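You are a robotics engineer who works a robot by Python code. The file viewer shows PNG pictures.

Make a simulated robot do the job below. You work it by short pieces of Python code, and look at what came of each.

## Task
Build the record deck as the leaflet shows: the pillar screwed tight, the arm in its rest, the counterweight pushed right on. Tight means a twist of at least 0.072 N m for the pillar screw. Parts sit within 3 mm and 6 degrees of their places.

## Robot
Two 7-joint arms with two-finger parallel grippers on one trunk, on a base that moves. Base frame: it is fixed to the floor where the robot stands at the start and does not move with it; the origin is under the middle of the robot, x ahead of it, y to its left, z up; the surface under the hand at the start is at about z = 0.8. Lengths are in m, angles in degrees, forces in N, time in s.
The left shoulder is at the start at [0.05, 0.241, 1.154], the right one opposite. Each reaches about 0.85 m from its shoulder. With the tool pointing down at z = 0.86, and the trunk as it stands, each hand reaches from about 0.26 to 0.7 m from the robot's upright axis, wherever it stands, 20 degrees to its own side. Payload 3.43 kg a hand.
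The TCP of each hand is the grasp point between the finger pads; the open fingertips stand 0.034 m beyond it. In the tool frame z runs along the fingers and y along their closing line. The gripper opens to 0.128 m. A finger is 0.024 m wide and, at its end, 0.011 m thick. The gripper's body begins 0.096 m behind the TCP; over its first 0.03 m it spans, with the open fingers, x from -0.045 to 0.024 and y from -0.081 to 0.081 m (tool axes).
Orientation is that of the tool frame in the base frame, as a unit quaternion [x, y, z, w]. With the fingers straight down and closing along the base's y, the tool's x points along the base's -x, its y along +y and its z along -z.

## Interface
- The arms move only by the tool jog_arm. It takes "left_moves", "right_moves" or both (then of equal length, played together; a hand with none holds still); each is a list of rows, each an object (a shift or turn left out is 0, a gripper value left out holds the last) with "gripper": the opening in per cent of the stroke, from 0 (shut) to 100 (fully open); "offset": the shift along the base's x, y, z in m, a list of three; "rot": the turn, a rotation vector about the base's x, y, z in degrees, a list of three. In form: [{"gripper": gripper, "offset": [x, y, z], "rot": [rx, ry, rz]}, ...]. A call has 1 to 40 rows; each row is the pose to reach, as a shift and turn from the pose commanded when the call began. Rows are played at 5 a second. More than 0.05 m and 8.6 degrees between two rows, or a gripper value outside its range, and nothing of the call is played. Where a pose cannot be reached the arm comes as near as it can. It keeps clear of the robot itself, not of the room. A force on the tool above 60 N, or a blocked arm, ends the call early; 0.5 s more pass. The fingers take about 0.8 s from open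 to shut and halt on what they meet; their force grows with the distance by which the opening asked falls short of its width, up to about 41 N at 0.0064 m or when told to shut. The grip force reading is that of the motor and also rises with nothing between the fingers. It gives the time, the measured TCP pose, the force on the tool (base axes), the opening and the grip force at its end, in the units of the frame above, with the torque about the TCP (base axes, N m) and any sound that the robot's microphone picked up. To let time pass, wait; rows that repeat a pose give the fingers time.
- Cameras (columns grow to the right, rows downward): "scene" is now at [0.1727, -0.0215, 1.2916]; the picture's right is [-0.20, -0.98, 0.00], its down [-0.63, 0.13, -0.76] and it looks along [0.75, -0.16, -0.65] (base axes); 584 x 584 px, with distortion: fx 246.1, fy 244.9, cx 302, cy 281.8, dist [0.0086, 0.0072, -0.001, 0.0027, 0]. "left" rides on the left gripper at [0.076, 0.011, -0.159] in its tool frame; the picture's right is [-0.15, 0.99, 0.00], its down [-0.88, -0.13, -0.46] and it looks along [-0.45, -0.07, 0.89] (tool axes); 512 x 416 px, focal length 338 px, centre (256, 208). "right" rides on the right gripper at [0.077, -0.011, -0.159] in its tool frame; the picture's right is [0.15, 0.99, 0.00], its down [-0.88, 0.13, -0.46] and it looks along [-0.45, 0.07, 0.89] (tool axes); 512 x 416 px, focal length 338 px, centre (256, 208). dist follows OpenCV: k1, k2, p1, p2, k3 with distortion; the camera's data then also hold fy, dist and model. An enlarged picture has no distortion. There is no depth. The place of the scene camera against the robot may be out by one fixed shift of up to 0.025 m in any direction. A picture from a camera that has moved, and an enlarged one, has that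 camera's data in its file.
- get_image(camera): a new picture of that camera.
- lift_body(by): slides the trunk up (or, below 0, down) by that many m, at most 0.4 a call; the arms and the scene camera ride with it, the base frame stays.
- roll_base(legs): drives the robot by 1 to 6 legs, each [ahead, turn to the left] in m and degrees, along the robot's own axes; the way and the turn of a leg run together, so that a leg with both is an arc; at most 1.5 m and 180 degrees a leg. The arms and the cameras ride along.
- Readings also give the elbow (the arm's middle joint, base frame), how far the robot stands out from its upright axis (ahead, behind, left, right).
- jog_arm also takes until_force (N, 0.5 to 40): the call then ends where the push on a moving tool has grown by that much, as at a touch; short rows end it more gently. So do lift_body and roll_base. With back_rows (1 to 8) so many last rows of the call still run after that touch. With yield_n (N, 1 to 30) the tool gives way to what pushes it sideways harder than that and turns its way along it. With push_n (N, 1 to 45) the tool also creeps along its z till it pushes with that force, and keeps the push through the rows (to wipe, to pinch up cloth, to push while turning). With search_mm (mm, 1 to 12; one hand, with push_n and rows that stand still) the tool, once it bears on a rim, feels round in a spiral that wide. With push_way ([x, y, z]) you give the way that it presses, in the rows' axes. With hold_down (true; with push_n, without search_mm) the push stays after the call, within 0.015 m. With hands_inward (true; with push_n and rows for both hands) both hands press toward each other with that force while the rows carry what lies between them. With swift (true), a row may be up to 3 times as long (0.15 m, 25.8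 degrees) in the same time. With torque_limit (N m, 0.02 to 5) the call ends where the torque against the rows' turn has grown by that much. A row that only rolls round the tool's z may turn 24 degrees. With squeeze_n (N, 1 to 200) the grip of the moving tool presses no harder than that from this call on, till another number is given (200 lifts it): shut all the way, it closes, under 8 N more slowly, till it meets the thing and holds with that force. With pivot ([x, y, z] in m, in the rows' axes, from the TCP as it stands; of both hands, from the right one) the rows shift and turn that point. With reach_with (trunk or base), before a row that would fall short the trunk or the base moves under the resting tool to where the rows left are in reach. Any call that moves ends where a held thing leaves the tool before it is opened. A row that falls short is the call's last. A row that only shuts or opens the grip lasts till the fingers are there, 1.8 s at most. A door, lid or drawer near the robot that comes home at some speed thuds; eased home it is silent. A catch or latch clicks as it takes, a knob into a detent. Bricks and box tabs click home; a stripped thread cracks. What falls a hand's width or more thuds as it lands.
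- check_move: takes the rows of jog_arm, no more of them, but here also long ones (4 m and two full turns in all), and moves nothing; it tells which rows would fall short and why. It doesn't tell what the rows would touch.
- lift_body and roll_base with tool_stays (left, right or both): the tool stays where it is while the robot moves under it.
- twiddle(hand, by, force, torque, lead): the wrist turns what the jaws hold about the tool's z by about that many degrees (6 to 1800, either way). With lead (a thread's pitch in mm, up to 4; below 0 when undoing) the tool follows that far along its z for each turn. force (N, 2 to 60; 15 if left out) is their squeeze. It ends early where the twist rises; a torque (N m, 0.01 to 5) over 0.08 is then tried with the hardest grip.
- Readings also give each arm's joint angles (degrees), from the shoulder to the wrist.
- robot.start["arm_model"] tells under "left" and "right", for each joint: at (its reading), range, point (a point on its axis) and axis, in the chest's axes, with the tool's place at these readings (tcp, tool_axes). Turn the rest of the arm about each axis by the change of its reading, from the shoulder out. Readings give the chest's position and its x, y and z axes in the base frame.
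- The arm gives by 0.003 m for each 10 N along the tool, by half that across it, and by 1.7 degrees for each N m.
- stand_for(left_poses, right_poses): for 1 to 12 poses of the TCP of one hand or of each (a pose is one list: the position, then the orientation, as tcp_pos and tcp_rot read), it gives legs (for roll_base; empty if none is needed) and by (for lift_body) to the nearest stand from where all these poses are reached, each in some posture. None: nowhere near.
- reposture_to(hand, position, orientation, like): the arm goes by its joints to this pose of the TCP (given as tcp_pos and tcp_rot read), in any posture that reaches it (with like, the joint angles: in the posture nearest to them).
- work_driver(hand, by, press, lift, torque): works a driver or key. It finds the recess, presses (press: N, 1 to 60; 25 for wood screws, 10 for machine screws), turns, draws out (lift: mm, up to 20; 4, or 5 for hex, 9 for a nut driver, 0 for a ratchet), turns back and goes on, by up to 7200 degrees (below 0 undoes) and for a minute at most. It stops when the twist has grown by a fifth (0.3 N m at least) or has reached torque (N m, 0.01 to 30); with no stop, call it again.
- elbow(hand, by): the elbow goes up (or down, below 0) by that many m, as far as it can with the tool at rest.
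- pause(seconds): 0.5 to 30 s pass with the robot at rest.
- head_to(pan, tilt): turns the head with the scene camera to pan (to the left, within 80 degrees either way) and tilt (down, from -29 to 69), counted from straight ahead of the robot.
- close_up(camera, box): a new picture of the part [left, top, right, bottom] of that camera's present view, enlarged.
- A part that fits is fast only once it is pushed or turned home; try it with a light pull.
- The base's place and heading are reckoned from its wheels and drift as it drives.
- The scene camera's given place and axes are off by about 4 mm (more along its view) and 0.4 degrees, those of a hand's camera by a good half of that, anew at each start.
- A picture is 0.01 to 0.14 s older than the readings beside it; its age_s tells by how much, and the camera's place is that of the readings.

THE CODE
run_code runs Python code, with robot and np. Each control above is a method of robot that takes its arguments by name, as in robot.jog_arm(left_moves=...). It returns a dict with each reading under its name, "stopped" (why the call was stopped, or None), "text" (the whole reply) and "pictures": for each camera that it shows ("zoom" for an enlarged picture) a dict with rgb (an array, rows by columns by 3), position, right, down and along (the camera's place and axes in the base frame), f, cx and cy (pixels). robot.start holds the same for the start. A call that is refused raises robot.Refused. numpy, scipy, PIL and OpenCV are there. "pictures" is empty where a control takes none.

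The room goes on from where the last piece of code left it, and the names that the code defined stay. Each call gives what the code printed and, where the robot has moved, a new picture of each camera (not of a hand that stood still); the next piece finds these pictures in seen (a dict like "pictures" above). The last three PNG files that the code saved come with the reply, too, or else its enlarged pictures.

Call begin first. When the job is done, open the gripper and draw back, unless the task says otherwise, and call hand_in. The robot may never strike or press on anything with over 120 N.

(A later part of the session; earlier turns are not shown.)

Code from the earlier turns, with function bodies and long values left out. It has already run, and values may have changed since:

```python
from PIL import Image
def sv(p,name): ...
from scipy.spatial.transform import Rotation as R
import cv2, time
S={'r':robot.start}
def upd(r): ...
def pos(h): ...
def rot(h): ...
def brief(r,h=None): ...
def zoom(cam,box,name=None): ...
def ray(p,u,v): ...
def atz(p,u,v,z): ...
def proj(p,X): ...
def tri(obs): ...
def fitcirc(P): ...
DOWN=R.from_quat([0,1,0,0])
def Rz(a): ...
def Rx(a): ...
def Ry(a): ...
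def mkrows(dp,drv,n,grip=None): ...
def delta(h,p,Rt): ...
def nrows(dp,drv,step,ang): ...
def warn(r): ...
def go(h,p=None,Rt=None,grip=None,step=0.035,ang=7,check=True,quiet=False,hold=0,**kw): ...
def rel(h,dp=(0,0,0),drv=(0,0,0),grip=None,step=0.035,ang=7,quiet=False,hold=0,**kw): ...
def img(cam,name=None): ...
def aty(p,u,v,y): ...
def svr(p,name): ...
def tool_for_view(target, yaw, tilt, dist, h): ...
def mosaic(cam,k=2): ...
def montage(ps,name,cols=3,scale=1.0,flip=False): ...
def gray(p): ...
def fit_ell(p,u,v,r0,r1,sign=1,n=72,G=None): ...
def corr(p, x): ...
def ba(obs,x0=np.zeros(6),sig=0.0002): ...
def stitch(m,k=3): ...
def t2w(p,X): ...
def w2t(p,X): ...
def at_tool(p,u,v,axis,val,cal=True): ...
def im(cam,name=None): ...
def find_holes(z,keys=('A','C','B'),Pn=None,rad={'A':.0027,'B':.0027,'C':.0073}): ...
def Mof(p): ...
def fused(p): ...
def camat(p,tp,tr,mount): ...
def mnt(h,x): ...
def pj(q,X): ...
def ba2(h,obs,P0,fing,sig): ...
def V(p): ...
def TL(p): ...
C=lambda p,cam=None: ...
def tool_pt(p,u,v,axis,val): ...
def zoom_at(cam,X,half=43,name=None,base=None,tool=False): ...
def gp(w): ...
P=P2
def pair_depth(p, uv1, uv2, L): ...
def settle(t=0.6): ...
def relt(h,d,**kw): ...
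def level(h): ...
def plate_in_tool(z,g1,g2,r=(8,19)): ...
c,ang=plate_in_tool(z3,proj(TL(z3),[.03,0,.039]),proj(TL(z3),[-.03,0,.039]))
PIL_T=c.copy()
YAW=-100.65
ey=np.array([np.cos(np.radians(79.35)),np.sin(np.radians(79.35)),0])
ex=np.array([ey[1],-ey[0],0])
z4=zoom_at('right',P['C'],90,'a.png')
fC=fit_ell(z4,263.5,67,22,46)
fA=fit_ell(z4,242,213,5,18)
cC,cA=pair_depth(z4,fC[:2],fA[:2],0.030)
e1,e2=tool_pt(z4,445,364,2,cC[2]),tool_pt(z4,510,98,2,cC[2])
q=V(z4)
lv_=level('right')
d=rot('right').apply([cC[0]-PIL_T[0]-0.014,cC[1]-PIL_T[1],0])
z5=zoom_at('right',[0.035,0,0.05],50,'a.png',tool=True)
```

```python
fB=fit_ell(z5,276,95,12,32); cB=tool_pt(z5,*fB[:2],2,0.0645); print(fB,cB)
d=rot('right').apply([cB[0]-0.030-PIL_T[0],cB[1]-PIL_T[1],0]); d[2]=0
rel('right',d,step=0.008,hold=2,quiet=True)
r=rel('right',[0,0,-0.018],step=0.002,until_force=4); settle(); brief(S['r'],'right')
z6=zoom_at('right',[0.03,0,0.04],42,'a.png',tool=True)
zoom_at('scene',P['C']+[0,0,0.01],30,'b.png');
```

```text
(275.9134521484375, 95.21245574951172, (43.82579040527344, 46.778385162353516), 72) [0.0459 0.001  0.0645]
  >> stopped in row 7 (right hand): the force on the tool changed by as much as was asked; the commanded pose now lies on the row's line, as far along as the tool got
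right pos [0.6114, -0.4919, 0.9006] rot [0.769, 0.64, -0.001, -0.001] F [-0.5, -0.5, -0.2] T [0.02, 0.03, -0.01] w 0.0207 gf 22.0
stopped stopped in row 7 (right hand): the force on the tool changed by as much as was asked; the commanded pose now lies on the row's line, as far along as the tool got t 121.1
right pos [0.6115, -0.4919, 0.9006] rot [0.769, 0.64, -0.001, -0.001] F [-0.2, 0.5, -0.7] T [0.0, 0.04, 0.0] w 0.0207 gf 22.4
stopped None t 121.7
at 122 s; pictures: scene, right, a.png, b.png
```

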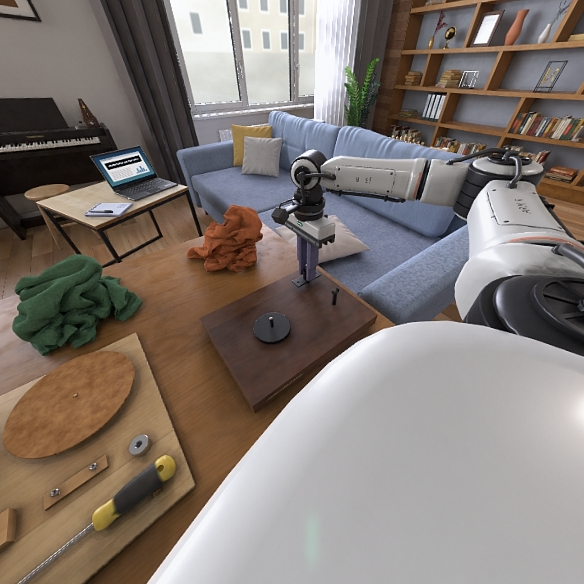

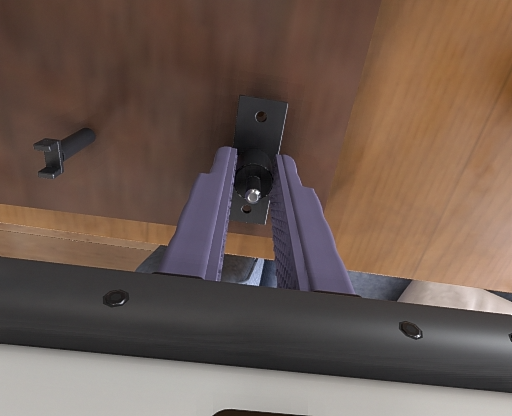

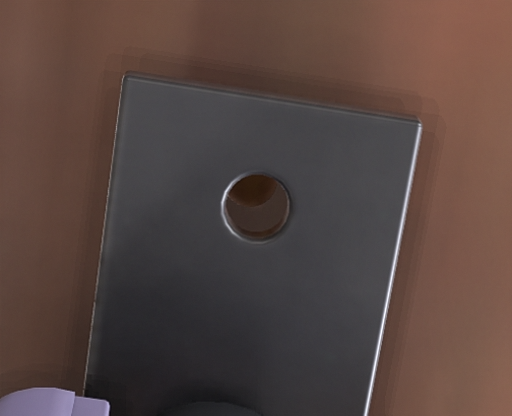

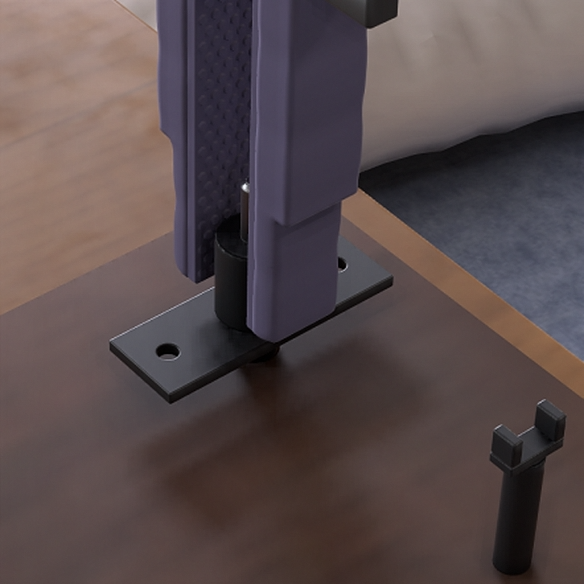

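```python
for zz in (0.053,0.055): print(tool_pt(z6,251.5,178,2,zz)*1e3, proj(TL(z6),[PIL_T[0]+.03,PIL_T[1],zz]))
f=fit_ell(z6,256,207,26,42,sign=0); print(f,tool_pt(z6,*f[:2],2,PIL_T[2])*1e3)
Image.fromarray(z6['rgb'][150:260,200:320].astype(np.uint8)).resize((720,660),Image.BICUBIC).point(lambda x:min(255,x*2)).save('a.png')
```

```text
[30.192 -0.315 53.   ] [253.418  172.7253]
[29.7971 -0.2192 55.    ] [253.0587 168.6441]
(256.87347412109375, 207.6676025390625, (64.33784484863281, 66.78462219238281), 47) [30.3442 -0.0743 39.0293]
at 122 s; pictures: a.png
```

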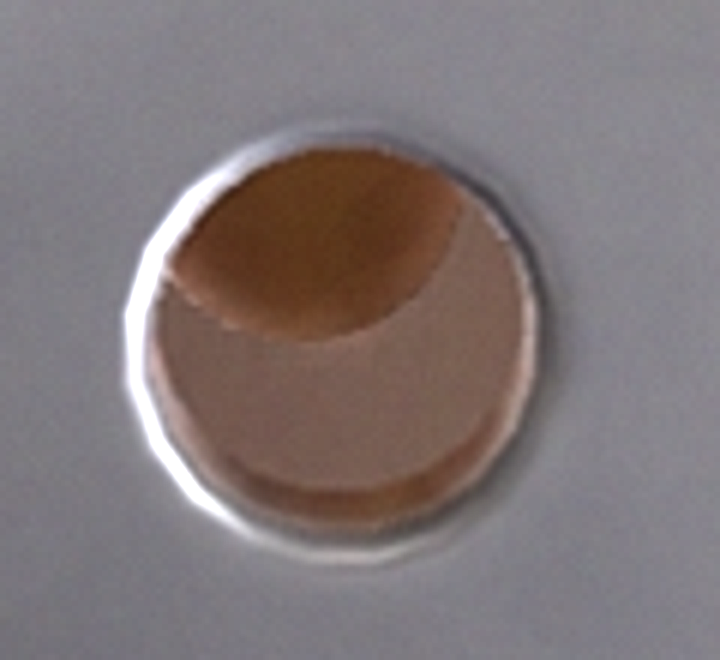

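```python
d=rot('right').apply([-0.0006,-0.00025,0]); d[2]=0.001
rel('right',d,hold=2,quiet=True)
r=upd(robot.jog_arm(right_moves=[{'offset':[0,0,0]}]*5,push_n=6,search_mm=2)); warn(r); brief(r,'right'); settle(); brief(S['r'],'right')
z6=zoom_at('right',[0.0,0,0.04],100,'a.png',tool=True)
zoom_at('scene',P['C']+[0,0,0.01],30,'b.png');
```

```text
>> the right tool went since the first touch: [-0.0018, -0.0001, -0.0002]
right pos [0.6102, -0.4916, 0.8892] rot [0.756, 0.654, 0.01, 0.004] F [0.1, -1.2, 5.9] T [0.08, 0.03, -0.07] w 0.0207 gf 22.2
stopped None t 140.9
right pos [0.6102, -0.4916, 0.8892] rot [0.756, 0.654, 0.01, 0.004] F [1.1, -2.6, 7.2] T [0.01, 0.04, -0.05] w 0.0207 gf 21.8
stopped None t 141.5
at 141 s; pictures: scene, right, a.png, b.png
```

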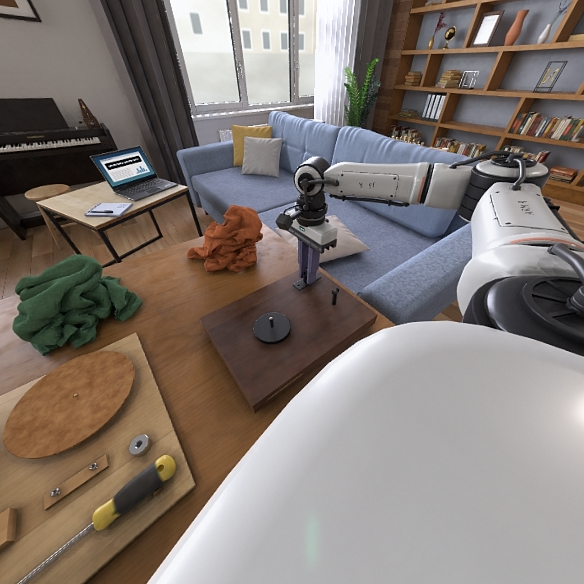

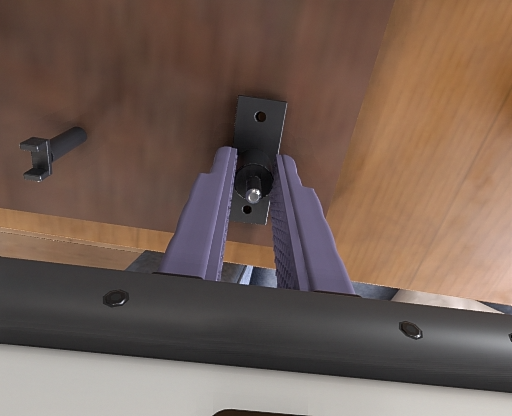

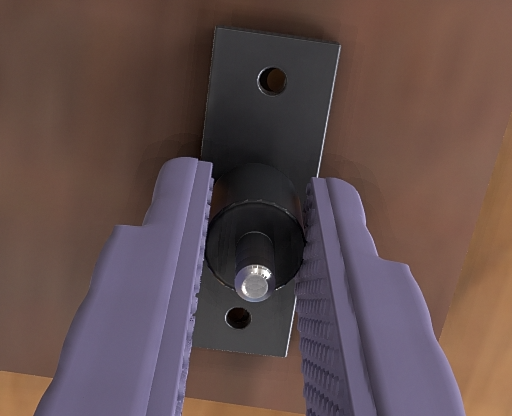

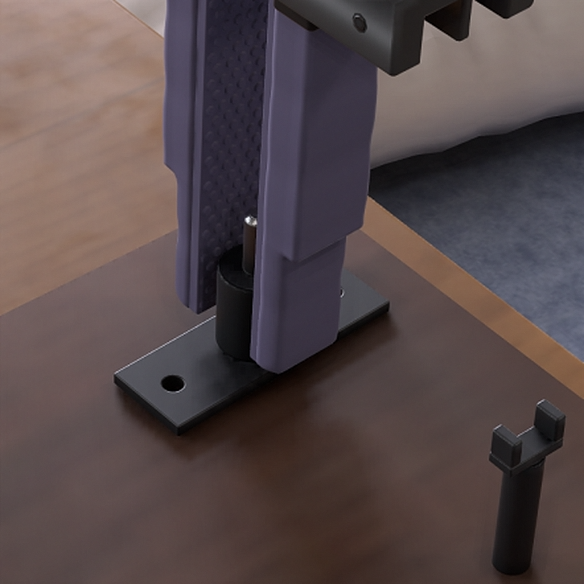

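```python
piv=rot('right').apply(PIL_T)
drv=(Rz(-100.4)*DOWN*rot('right').inv()).as_rotvec(degrees=True); print(drv)
r=rel('right',[0,0,0.0015],drv,ang=0.7,hold=3,pivot=list(piv)); settle(); brief(S['r'],'right')
def two_holes():
    a=zoom_at('right',[0.0305,0,0.04],42,tool=True); b=zoom_at('right',[-0.0295,0,0.04],42,tool=True)
    ims=[]
    for z,X in((a,[.0305,0,.04]),(b,[-.0295,0,.04])):
        u,v=proj(TL(z),X).astype(int)
        ims.append(np.clip(cv2.resize(z['rgb'][v-55:v+55,u-55:u+55].astype(np.uint8),(550,550),interpolation=cv2.INTER_CUBIC).astype(int)*2,0,255))
    montage(ims,'a.png',2); return a,b
a,b=two_holes()
```

```text
[-0.3815  1.1743 -2.1247]
right pos [0.612, -0.4916, 0.8893] rot [0.772, 0.636, 0.003, 0.0] F [2.0, -2.6, 3.1] T [0.0, -0.1, 0.06] w 0.0207 gf 22.0
stopped None t 142.9
right pos [0.612, -0.4916, 0.8893] rot [0.772, 0.636, 0.003, 0.0] F [1.7, -0.8, 1.1] T [0.01, -0.13, 0.03] w 0.0207 gf 21.7
stopped None t 143.5
at 144 s; pictures: scene, a.png
```

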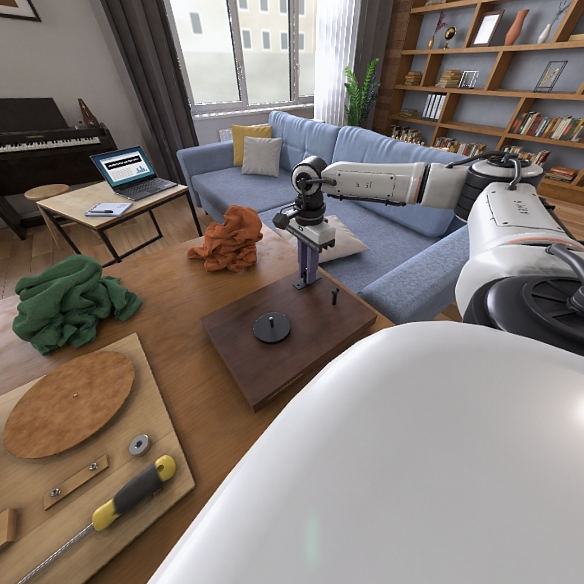

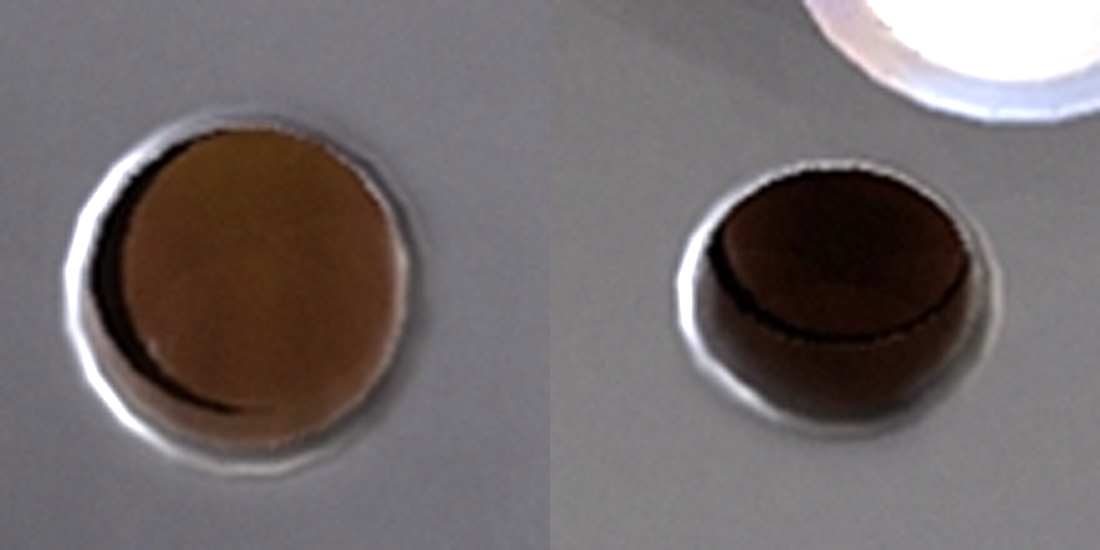

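```python
rel('right',ex*0.0005+[0,0,0],[0,0,-0.1],hold=3); settle(); brief(S['r'],'right')
a,b=two_holes()
```

```text
right pos [0.612, -0.4917, 0.8893] rot [0.772, 0.636, 0.003, 0.0] F [2.3, -2.3, 1.9] T [0.0, -0.16, 0.02] w 0.0207 gf 21.3
stopped None t 144.4
right pos [0.612, -0.4917, 0.8893] rot [0.772, 0.636, 0.003, 0.0] F [1.8, -1.3, 2.8] T [0.0, -0.1, 0.03] w 0.0207 gf 22.1
stopped None t 145.0
at 145 s; pictures: scene, a.png
```

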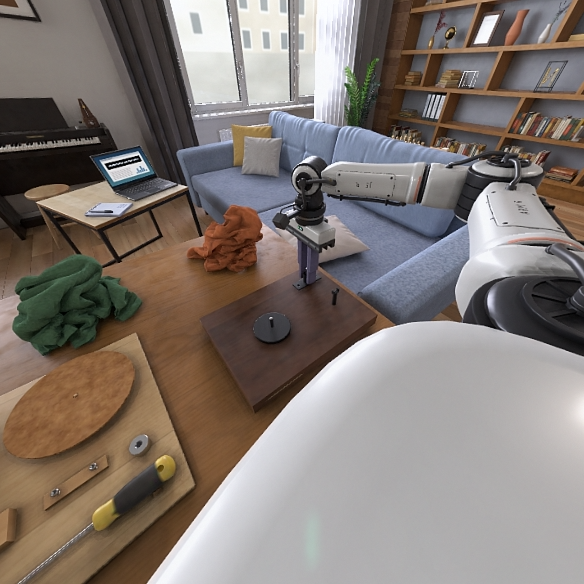

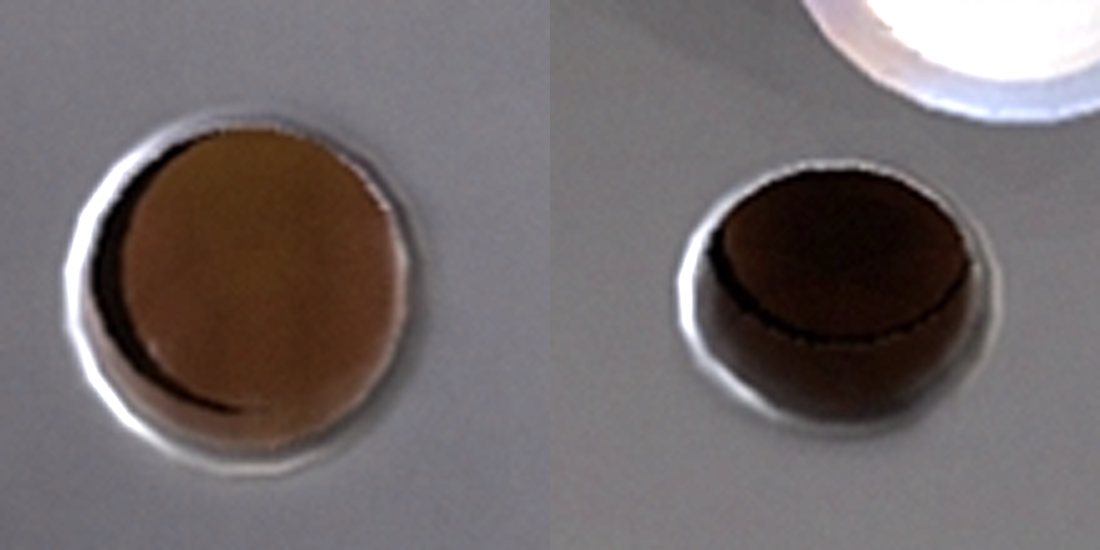

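```python
rel('right',grip=gp(0.040),hold=2,squeeze_n=200); 
rel('right',[0,0,0.06],step=0.015,hold=2); settle()
zp=zoom_at('right',[0.0,0,0.10],70,'b.png',tool=True)
q=V(zp); print([proj(q,P[k]+[0.0017,0.0025,0.005]) for k in 'AB'])
```

```text
right pos [0.612, -0.491, 0.8884] rot [0.775, 0.632, -0.003, 0.001] F [0.2, 0.1, 0.1] T [0.01, 0.0, 0.02] w 0.0397 gf 0.1
stopped None t 146.2
right pos [0.6109, -0.4909, 0.9497] rot [0.775, 0.632, -0.003, 0.001] F [-1.4, -0.5, 0.5] T [0.03, -0.03, 0.0] w 0.0397 gf 0.0
stopped None t 147.7
[array([239.8947, 344.5756]), array([277.3408,  65.7661])]
at 148 s; pictures: scene, right, b.png
```

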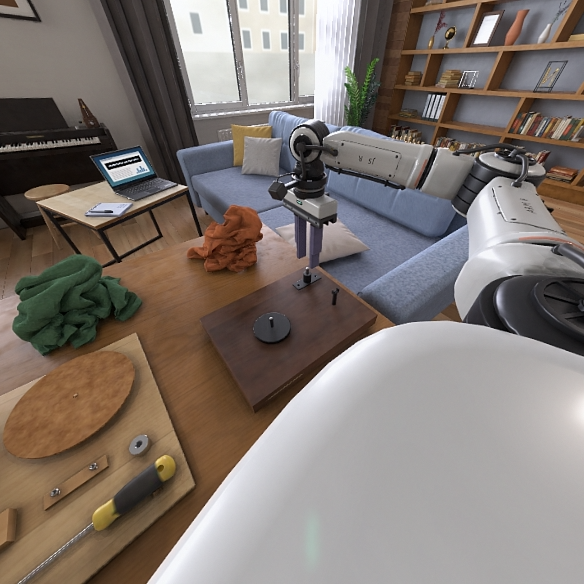

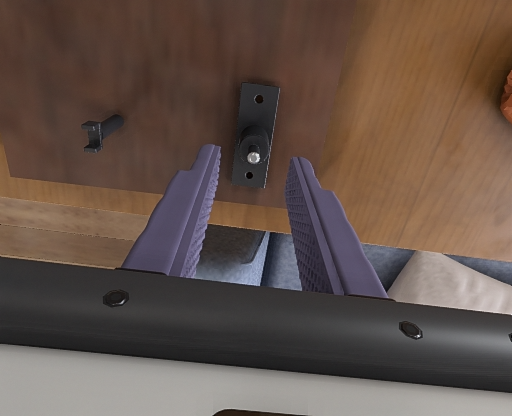

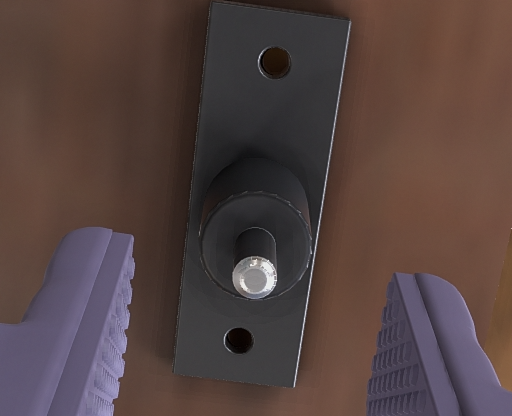

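```python
c,ang=plate_in_tool(zp,(275,63),(238.5,341),r=(10,22))
q=V(zp); HB=t2w(q,c+R.from_euler('z',ang,degrees=True).apply([.03,0,0])); HA=t2w(q,c-R.from_euler('z',ang,degrees=True).apply([.03,0,0])); print(HA,HB)
ims=[]
for X in (c+[.03,0,0],c-[.03,0,0]):
    z=zoom_at('right',X,42,tool=True); u,v=proj(TL(z),X).astype(int)
    ims.append(np.clip(cv2.resize(z['rgb'][v-45:v+45,u-45:u+45].astype(np.uint8),(450,450),interpolation=cv2.INTER_CUBIC).astype(int)*2,0,255))
montage(ims,'b.png',2)
rel('right',[0,0,0.04],quiet=True)
upd(robot.head_to(pan=-10,tilt=45))
go('right',[0.599,0.036,0.99],Rz(-100)*DOWN,quiet=True,step=0.04)
go('right',[0.599,0.036,0.90],Rz(-100)*DOWN,grip=gp(0.025),hold=2,step=0.025); settle()
zs=zoom_at('right',[0.602,0.05,0.82],75,'a.png')
```

```text
holes px [275.7  63.3] [239.3 340.8] 66 72 centre mm [ -0.2775   0.4504 100.5989] ang -0.98
[ 0.6058 -0.5212  0.8481] [ 0.6168 -0.4623  0.8478]
right pos [0.5978, 0.0348, 0.8954] rot [0.765, 0.644, 0.0, -0.001] F [-0.3, 0.0, -0.2] T [0.04, 0.03, -0.02] w 0.0247 gf 0.0
stopped None t 155.1
at 156 s; pictures: scene, right, b.png, a.png
```

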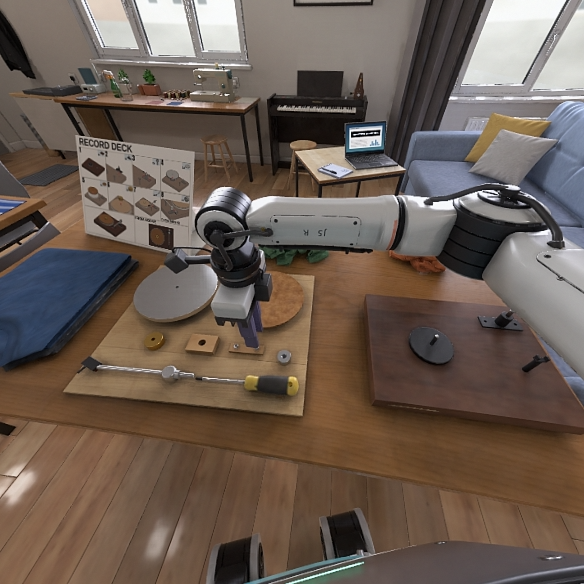

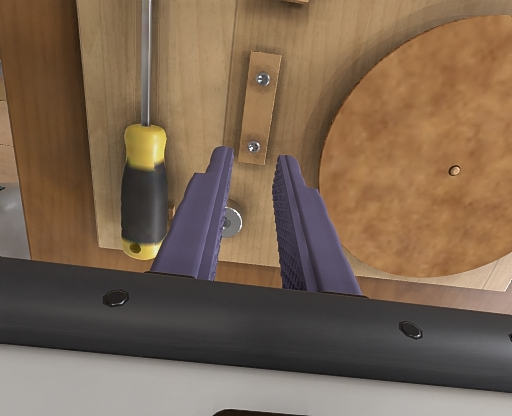

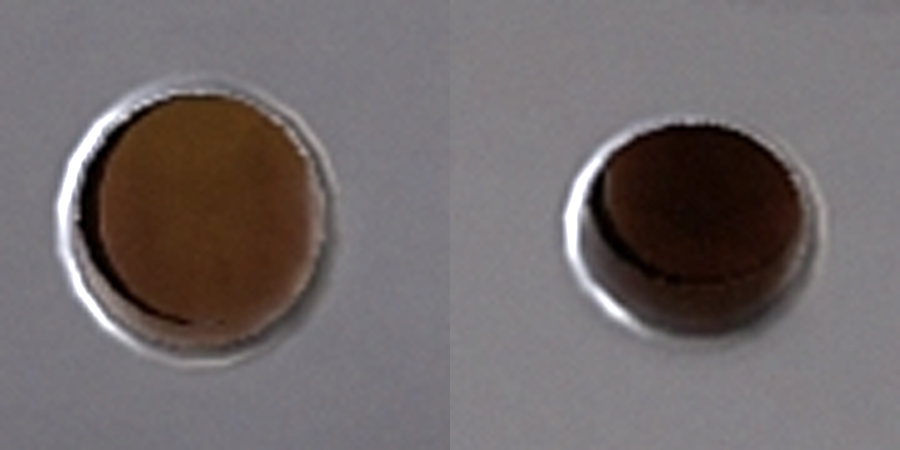

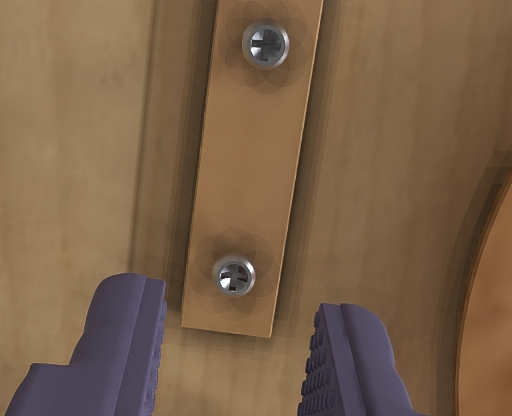

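```python
q=V(zs); s2=atz(q,234.3,276.5,.820); s1=atz(q,266,46,.820); print(s2,s1,np.linalg.norm(s1-s2))
t=w2t(q,s2); print(t)
d=s2-q['tp']; 
rel('right',[d[0],d[1],-0.030],grip=gp(0.015),step=0.012,hold=2); settle()
zs2=zoom_at('right',[0,0,0.045],42,'a.png',tool=True); print(proj(TL(zs2),[0,0,t[2]-0.03]))
```

```text
[0.5976 0.0361 0.82  ] [0.6048 0.0807 0.82  ] 0.04512966579993045
[ 0.0011 -0.0001  0.0758]
right pos [0.5989, 0.0368, 0.8668] rot [0.765, 0.644, 0.0, -0.001] F [0.5, 0.1, 0.4] T [0.01, 0.01, 0.0] w 0.0146 gf 0.0
stopped None t 156.8
[253.5421 205.7169]
at 157 s; pictures: scene, right, a.png
```

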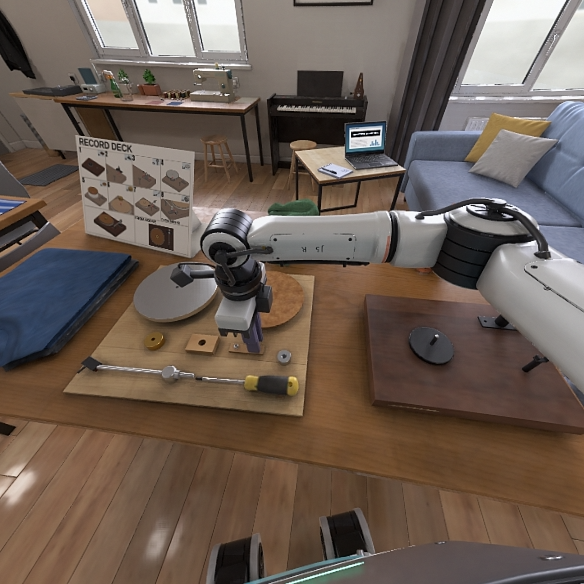

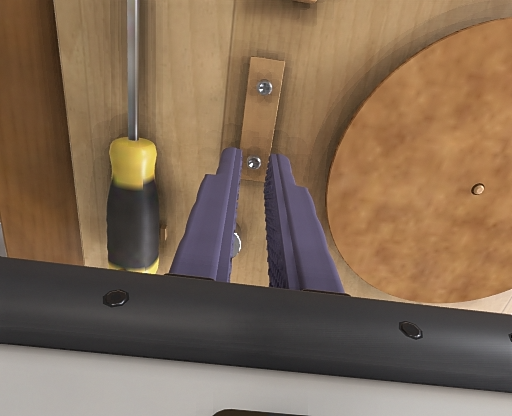

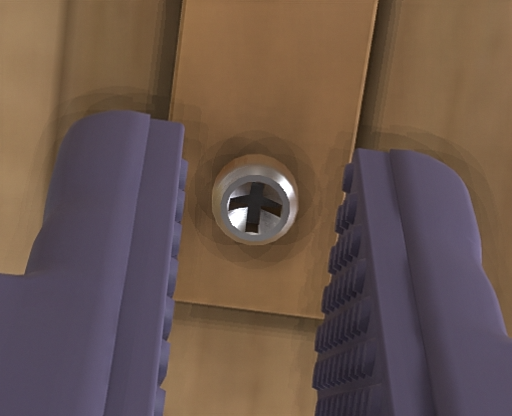

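```python
r=rel('right',[0,0,-0.024],step=0.002,until_force=2.5); settle(); brief(S['r'],'right')
zs3=zoom_at('right',[0,0,0.03],42,'a.png',tool=True)
print([proj(TL(zs3),[0,0,z]) for z in (0.024,0.026,0.028,0.030)])
zoom_at('scene',s2,25,'b.png');
```

```text
>> stopped in row 12 (right hand): the force on the tool changed by as much as was asked; the commanded pose now lies on the row's line, as far along as the tool got
right pos [0.5991, 0.036, 0.8483] rot [0.765, 0.644, 0.0, -0.001] F [0.8, -0.4, 0.5] T [-0.05, -0.03, 0.01] w 0.0146 gf 0.0
stopped stopped in row 12 (right hand): the force on the tool changed by as much as was asked; the commanded pose now lies on the row's line, as far along as the tool got t 160.4
right pos [0.5992, 0.0359, 0.8483] rot [0.765, 0.644, 0.0, -0.001] F [-0.2, 0.6, -0.4] T [0.04, -0.04, 0.04] w 0.0146 gf 0.1
stopped None t 161.0
[array([253.3836, 233.4686]), array([253.3935, 225.5126]), array([253.4032, 217.701 ]), array([253.4127, 210.0299])]
at 161 s; pictures: scene, right, a.png, b.png
```

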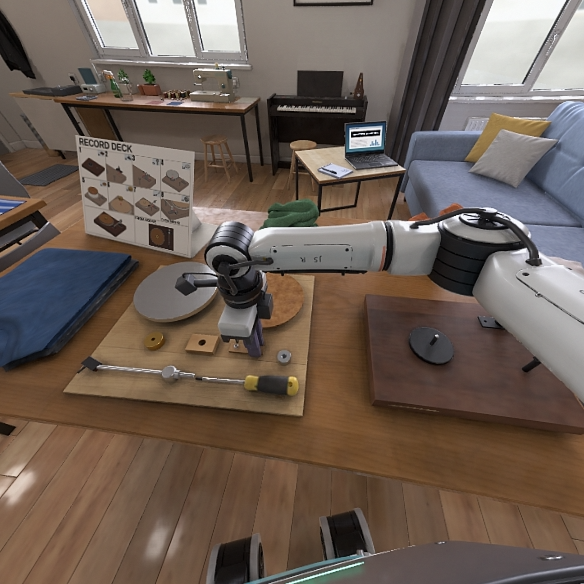

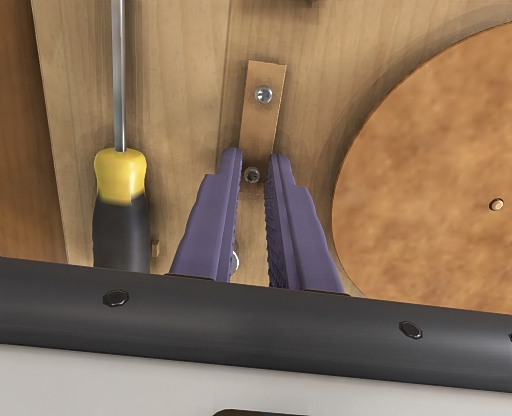

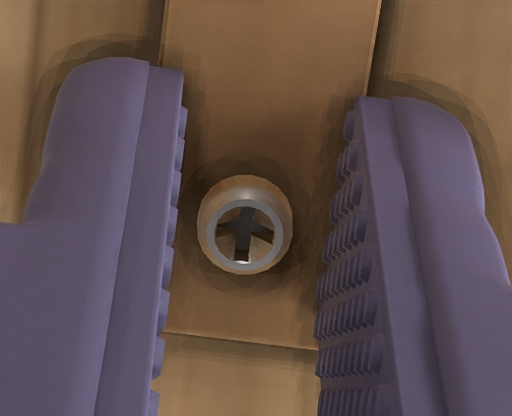

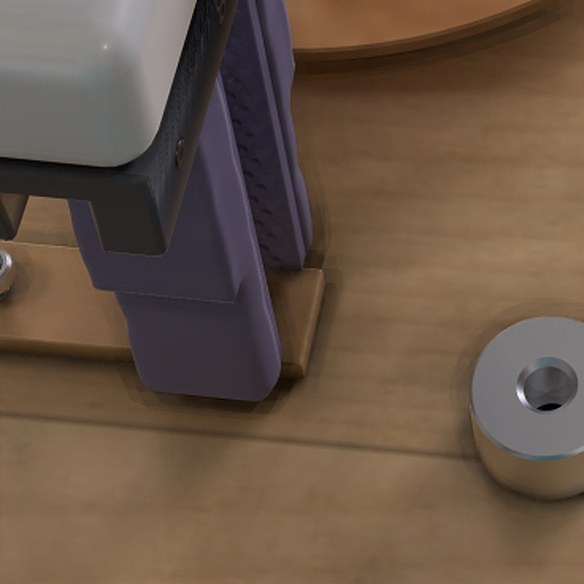

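```python
d=rot('right').apply([0,-0.0007,0]); d[2]=0.002
rel('right',d,hold=2)
rel('right',grip=0,squeeze_n=18); settle(); 
zs4=zoom_at('right',[0,0,0.03],42,'a.png',tool=True)
rel('right',[0,0,0.014],step=0.002)
rel('right',[0,0,0.07],step=0.015); settle()
zs5=zoom_at('right',[0,0,0.03],42,'b.png',tool=True)
```

```text
right pos [0.599, 0.0372, 0.8478] rot [0.765, 0.644, 0.0, -0.001] F [-0.5, -0.8, 0.1] T [0.0, -0.01, 0.02] w 0.0146 gf 0.1
stopped None t 161.6
right pos [0.5991, 0.0372, 0.8479] rot [0.765, 0.644, 0.0, -0.001] F [0.3, 0.0, -0.5] T [0.02, 0.0, 0.0] w 0.0078 gf 31.1
stopped None t 162.6
right pos [0.5999, 0.0376, 0.8637] rot [0.765, 0.644, 0.0, -0.001] F [-0.4, 0.7, -0.4] T [0.01, -0.01, -0.01] w 0.0078 gf 30.2
stopped None t 164.9
right pos [0.6009, 0.0387, 0.9338] rot [0.765, 0.644, 0.001, -0.002] F [1.1, -0.7, -0.4] T [0.01, 0.01, 0.01] w 0.0078 gf 30.5
stopped None t 166.4
at 167 s; pictures: scene, right, a.png, b.png
```

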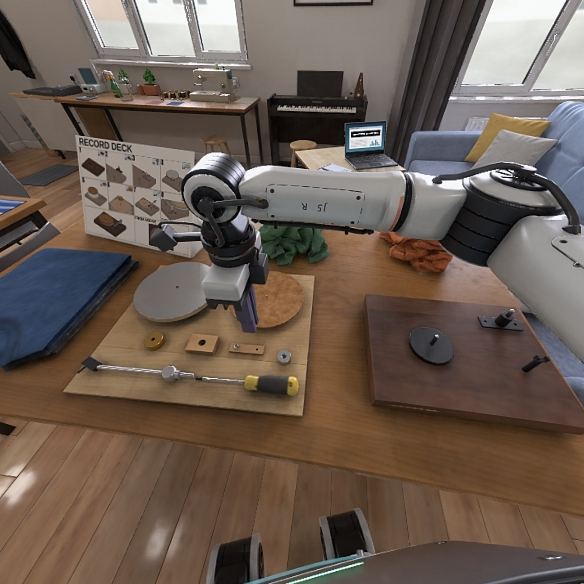

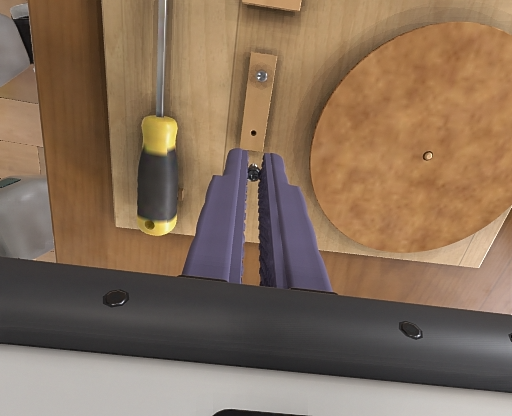

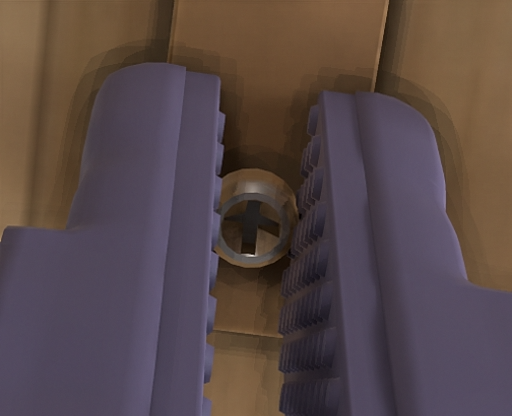

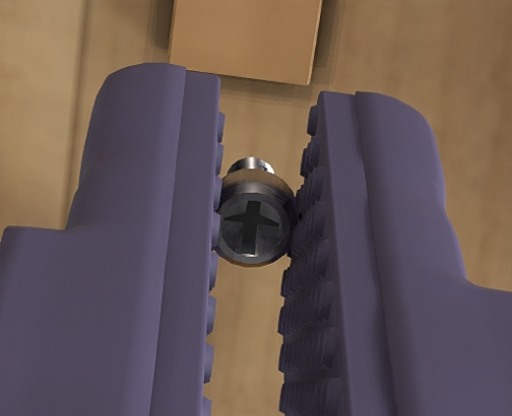

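```python
go('right',[0.60,-0.06,1.10],Rz(-60)*DOWN,quiet=True)
go('right',[0.60,-0.10,1.17],Rz(-12)*Ry(15)*DOWN,hold=2); upd(robot.head_to(pan=-20,tilt=35)); settle()
zc=zoom_at('scene',pos('right')+rot('right').apply([0,0,.034]),40,'a.png')
```

```text
right pos [0.5986, -0.1013, 1.1654] rot [0.104, 0.986, 0.011, -0.132] F [-0.9, -0.1, -0.5] T [-0.01, 0.0, -0.01] w 0.0078 gf 31.1
stopped None t 170.6
at 172 s; pictures: scene, right, a.png
```

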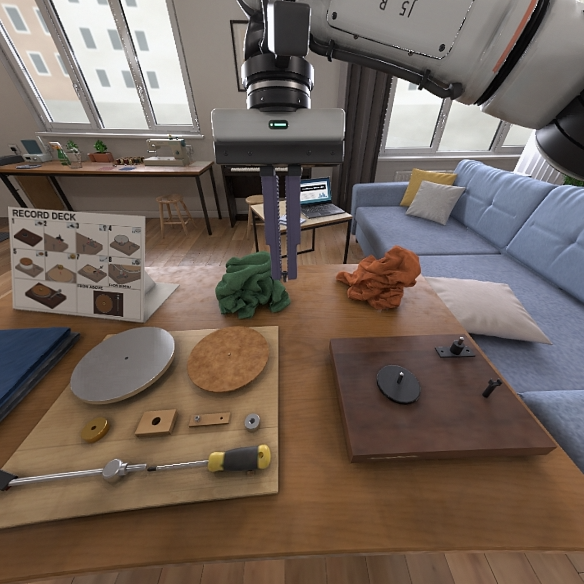

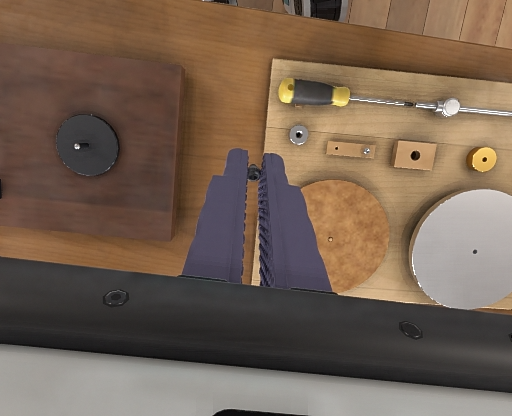

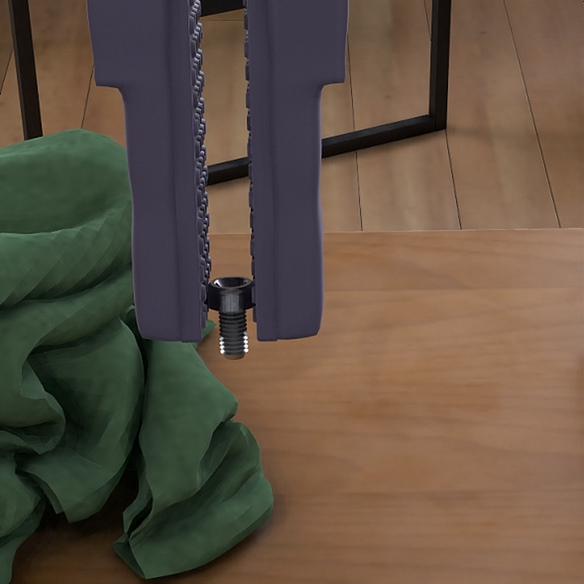

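```python
SC=tool_pt(zs5,253,227.5,2,0.0265); print(SC)
go('right',[0.61,-0.25,1.08],Rz(-70)*DOWN,quiet=True)
upd(robot.head_to(pan=-55,tilt=42))
go('right',HB+[0,0,0.13],Rz(-100.5)*DOWN,quiet=True,hold=2); settle()
go('right',HB-0.012*ey+[0,0,0.060],Rz(-100.5)*DOWN,hold=2,step=0.015); settle()
zh=zoom_at('right',[0.005,0,0.045],42,'a.png',tool=True); print(proj(V(zh),HB))
```

```text
[-0.0004  0.      0.0265]
right pos [0.6138, -0.4752, 0.9089] rot [0.77, 0.638, 0.003, -0.002] F [-0.8, 1.9, 3.0] T [0.0, 0.02, 0.0] w 0.0078 gf 30.8
stopped None t 179.9
[270.9863  93.4316]
at 181 s; pictures: scene, right, a.png
```

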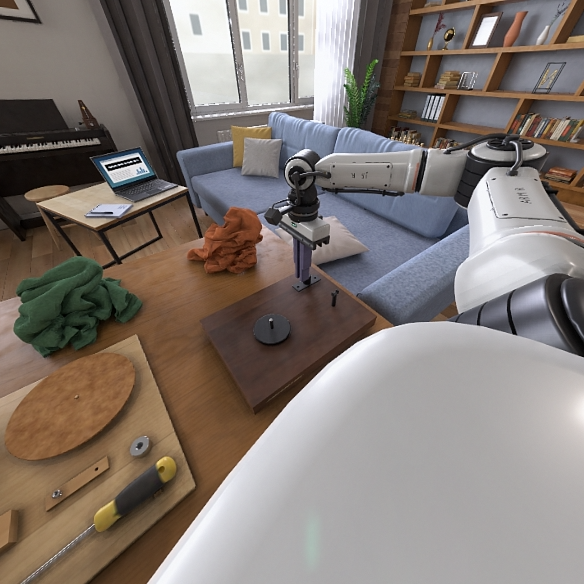

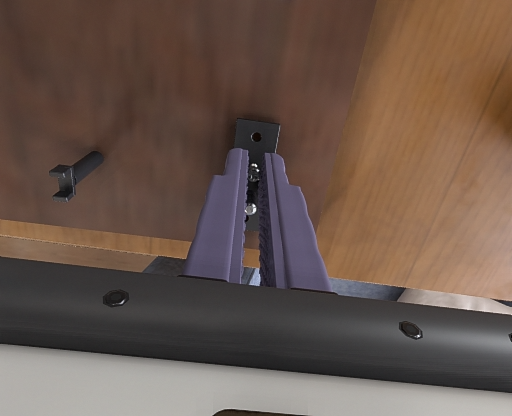

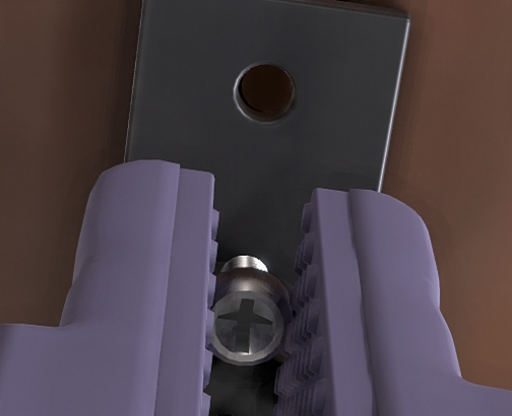

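```python
brief(S['r'],'right')
rel('right',[0,0,0.004],hold=2,quiet=True); settle(); brief(S['r'],'right')
zh=zoom_at('right',[0.005,0,0.045],42,tool=True)
def hole_in_tool(z,zt,g=None,r=(20,40)):
    G=gray(z); f=fit_ell(z,*g,*r,sign=0); t=tool_pt(z,*f[:2],2,zt); print('hole px',np.round(f[:2],1),np.round(f[2],1),f[3],'tool mm',t*1e3); return t
ZP=0.8485
g=proj(V(zh),HB); t=hole_in_tool(zh,V(zh)['tp'][2]-ZP,g+[-5,0]); sv(zh,'b.png')
d=rot('right').apply([t[0]-SC[0],t[1]-SC[1],0]); d[2]=0
rel('right',d,level('right'),hold=2,step=0.006,quiet=True)
rel('right',[0,0,-(t[2]-0.040-0.010)],hold=2,step=0.005); settle()
zh=zoom_at('right',[0.005,0,0.045],42,'a.png',tool=True); print(proj(TL(zh),[SC[0],SC[1],V(zh)['tp'][2]-ZP]),V(zh)['tp'])
```

```text
right pos [0.6138, -0.4752, 0.9089] rot [0.77, 0.638, 0.003, -0.002] F [0.4, 1.1, 2.6] T [0.01, 0.04, 0.0] w 0.0078 gf 30.7
stopped None t 180.5
right pos [0.614, -0.4762, 0.9125] rot [0.77, 0.638, 0.002, -0.002] F [-0.2, -0.5, -1.0] T [-0.01, 0.01, 0.02] w 0.0078 gf 29.8
stopped None t 181.8
hole px [266.6  85.4] [56.9 60.3] 54 tool mm [12.506   0.2619 63.9933]
right pos [0.6182, -0.462, 0.8994] rot [0.768, 0.64, -0.003, 0.002] F [0.0, -0.3, 0.6] T [-0.02, 0.01, 0.01] w 0.0078 gf 30.7
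stopped None t 184.1
[247.0474 237.9782] [ 0.6174 -0.4619  0.8996]
at 185 s; pictures: scene, right, b.png, a.png
```

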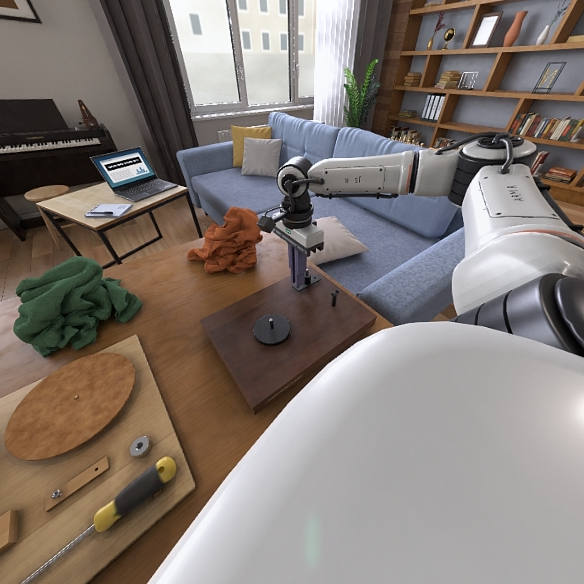

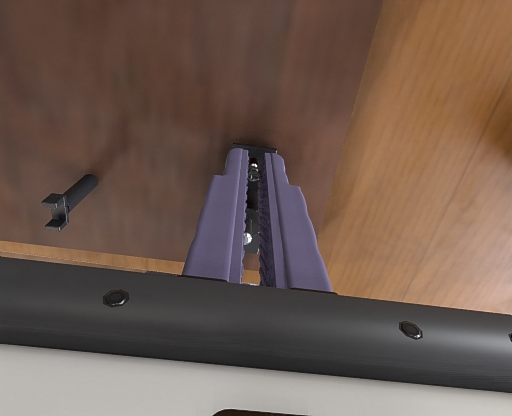

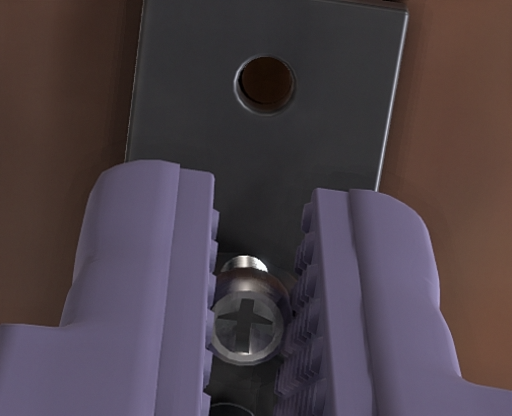

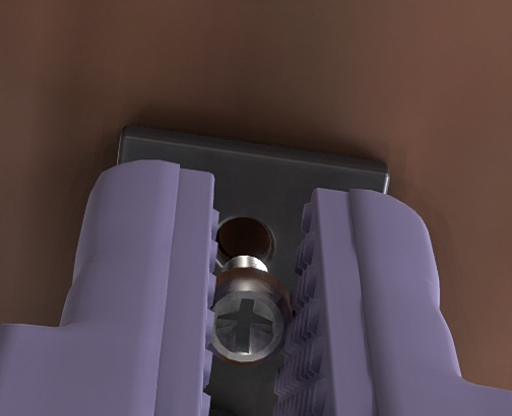

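```python
d=rot('right').apply([-0.0005,0,0]); d[2]=-0.008
rel('right',d,hold=2,step=0.003); settle()
zh=zoom_at('right',[0.005,0,0.045],42,tool=True); print(proj(TL(zh),[SC[0],SC[1],V(zh)['tp'][2]-ZP]),V(zh)['tp'])
def crop(z,u,v,w,name,gain=1.6,out=640):
    u=int(u);v=int(v); a=cv2.resize(np.asarray(z['rgb'])[max(0,v-w):v+w,max(0,u-w):u+w].astype(np.uint8),(out,out),interpolation=cv2.INTER_CUBIC)
    a=np.clip(a.astype(float)*gain,0,255).astype(np.uint8)
    if name: Image.fromarray(a).save(name)
    return a
crop(zh,246,290,80,'a.png');
```

```text
right pos [0.619, -0.4635, 0.8906] rot [0.768, 0.64, -0.003, 0.001] F [-0.2, -0.3, -0.2] T [-0.01, 0.03, -0.01] w 0.0078 gf 29.9
stopped None t 185.8
[247.0023 264.6165] [ 0.6179 -0.4632  0.8915]
at 186 s; pictures: scene, right, a.png
```

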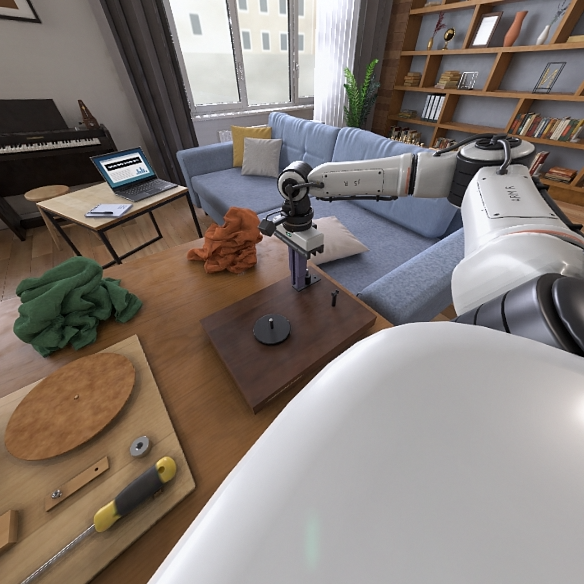

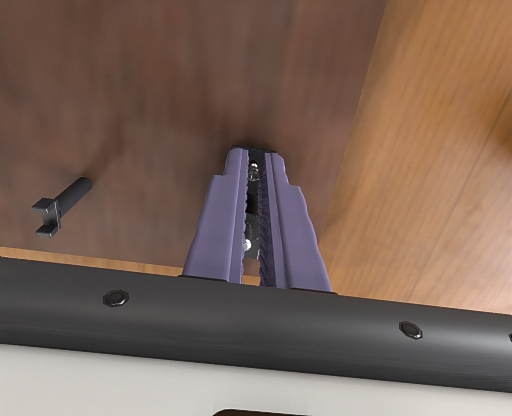

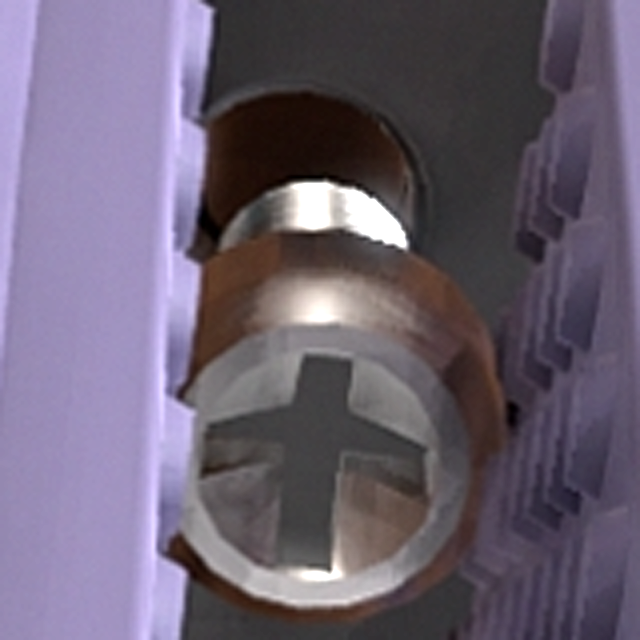

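```python
d=rot('right').apply([0.0002,-0.0004,0]); d[2]=-0.001
rel('right',d,hold=1,quiet=True)
r=rel('right',[0,0,-0.010],step=0.001,until_force=3); settle(); brief(S['r'],'right')
zh=zoom_at('right',[0.005,0,0.045],42,'b.png',tool=True); print(V(zh)['tp'])
crop(zh,246,290,80,'a.png');
```

```text
>> stopped in row 8 (right hand): the force on the tool changed by as much as was asked; the commanded pose now lies on the row's line, as far along as the tool got
right pos [0.6169, -0.4624, 0.8838] rot [0.768, 0.64, -0.001, 0.002] F [2.3, 1.3, 0.0] T [0.03, -0.04, -0.04] w 0.0078 gf 30.9
stopped stopped in row 8 (right hand): the force on the tool changed by as much as was asked; the commanded pose now lies on the row's line, as far along as the tool got t 189.0
right pos [0.6169, -0.4623, 0.8838] rot [0.768, 0.641, 0.0, 0.003] F [2.4, 0.3, -1.0] T [0.04, -0.08, -0.02] w 0.0078 gf 30.4
stopped None t 189.6
[ 0.6167 -0.4623  0.8839]
at 190 s; pictures: scene, right, b.png, a.png
```

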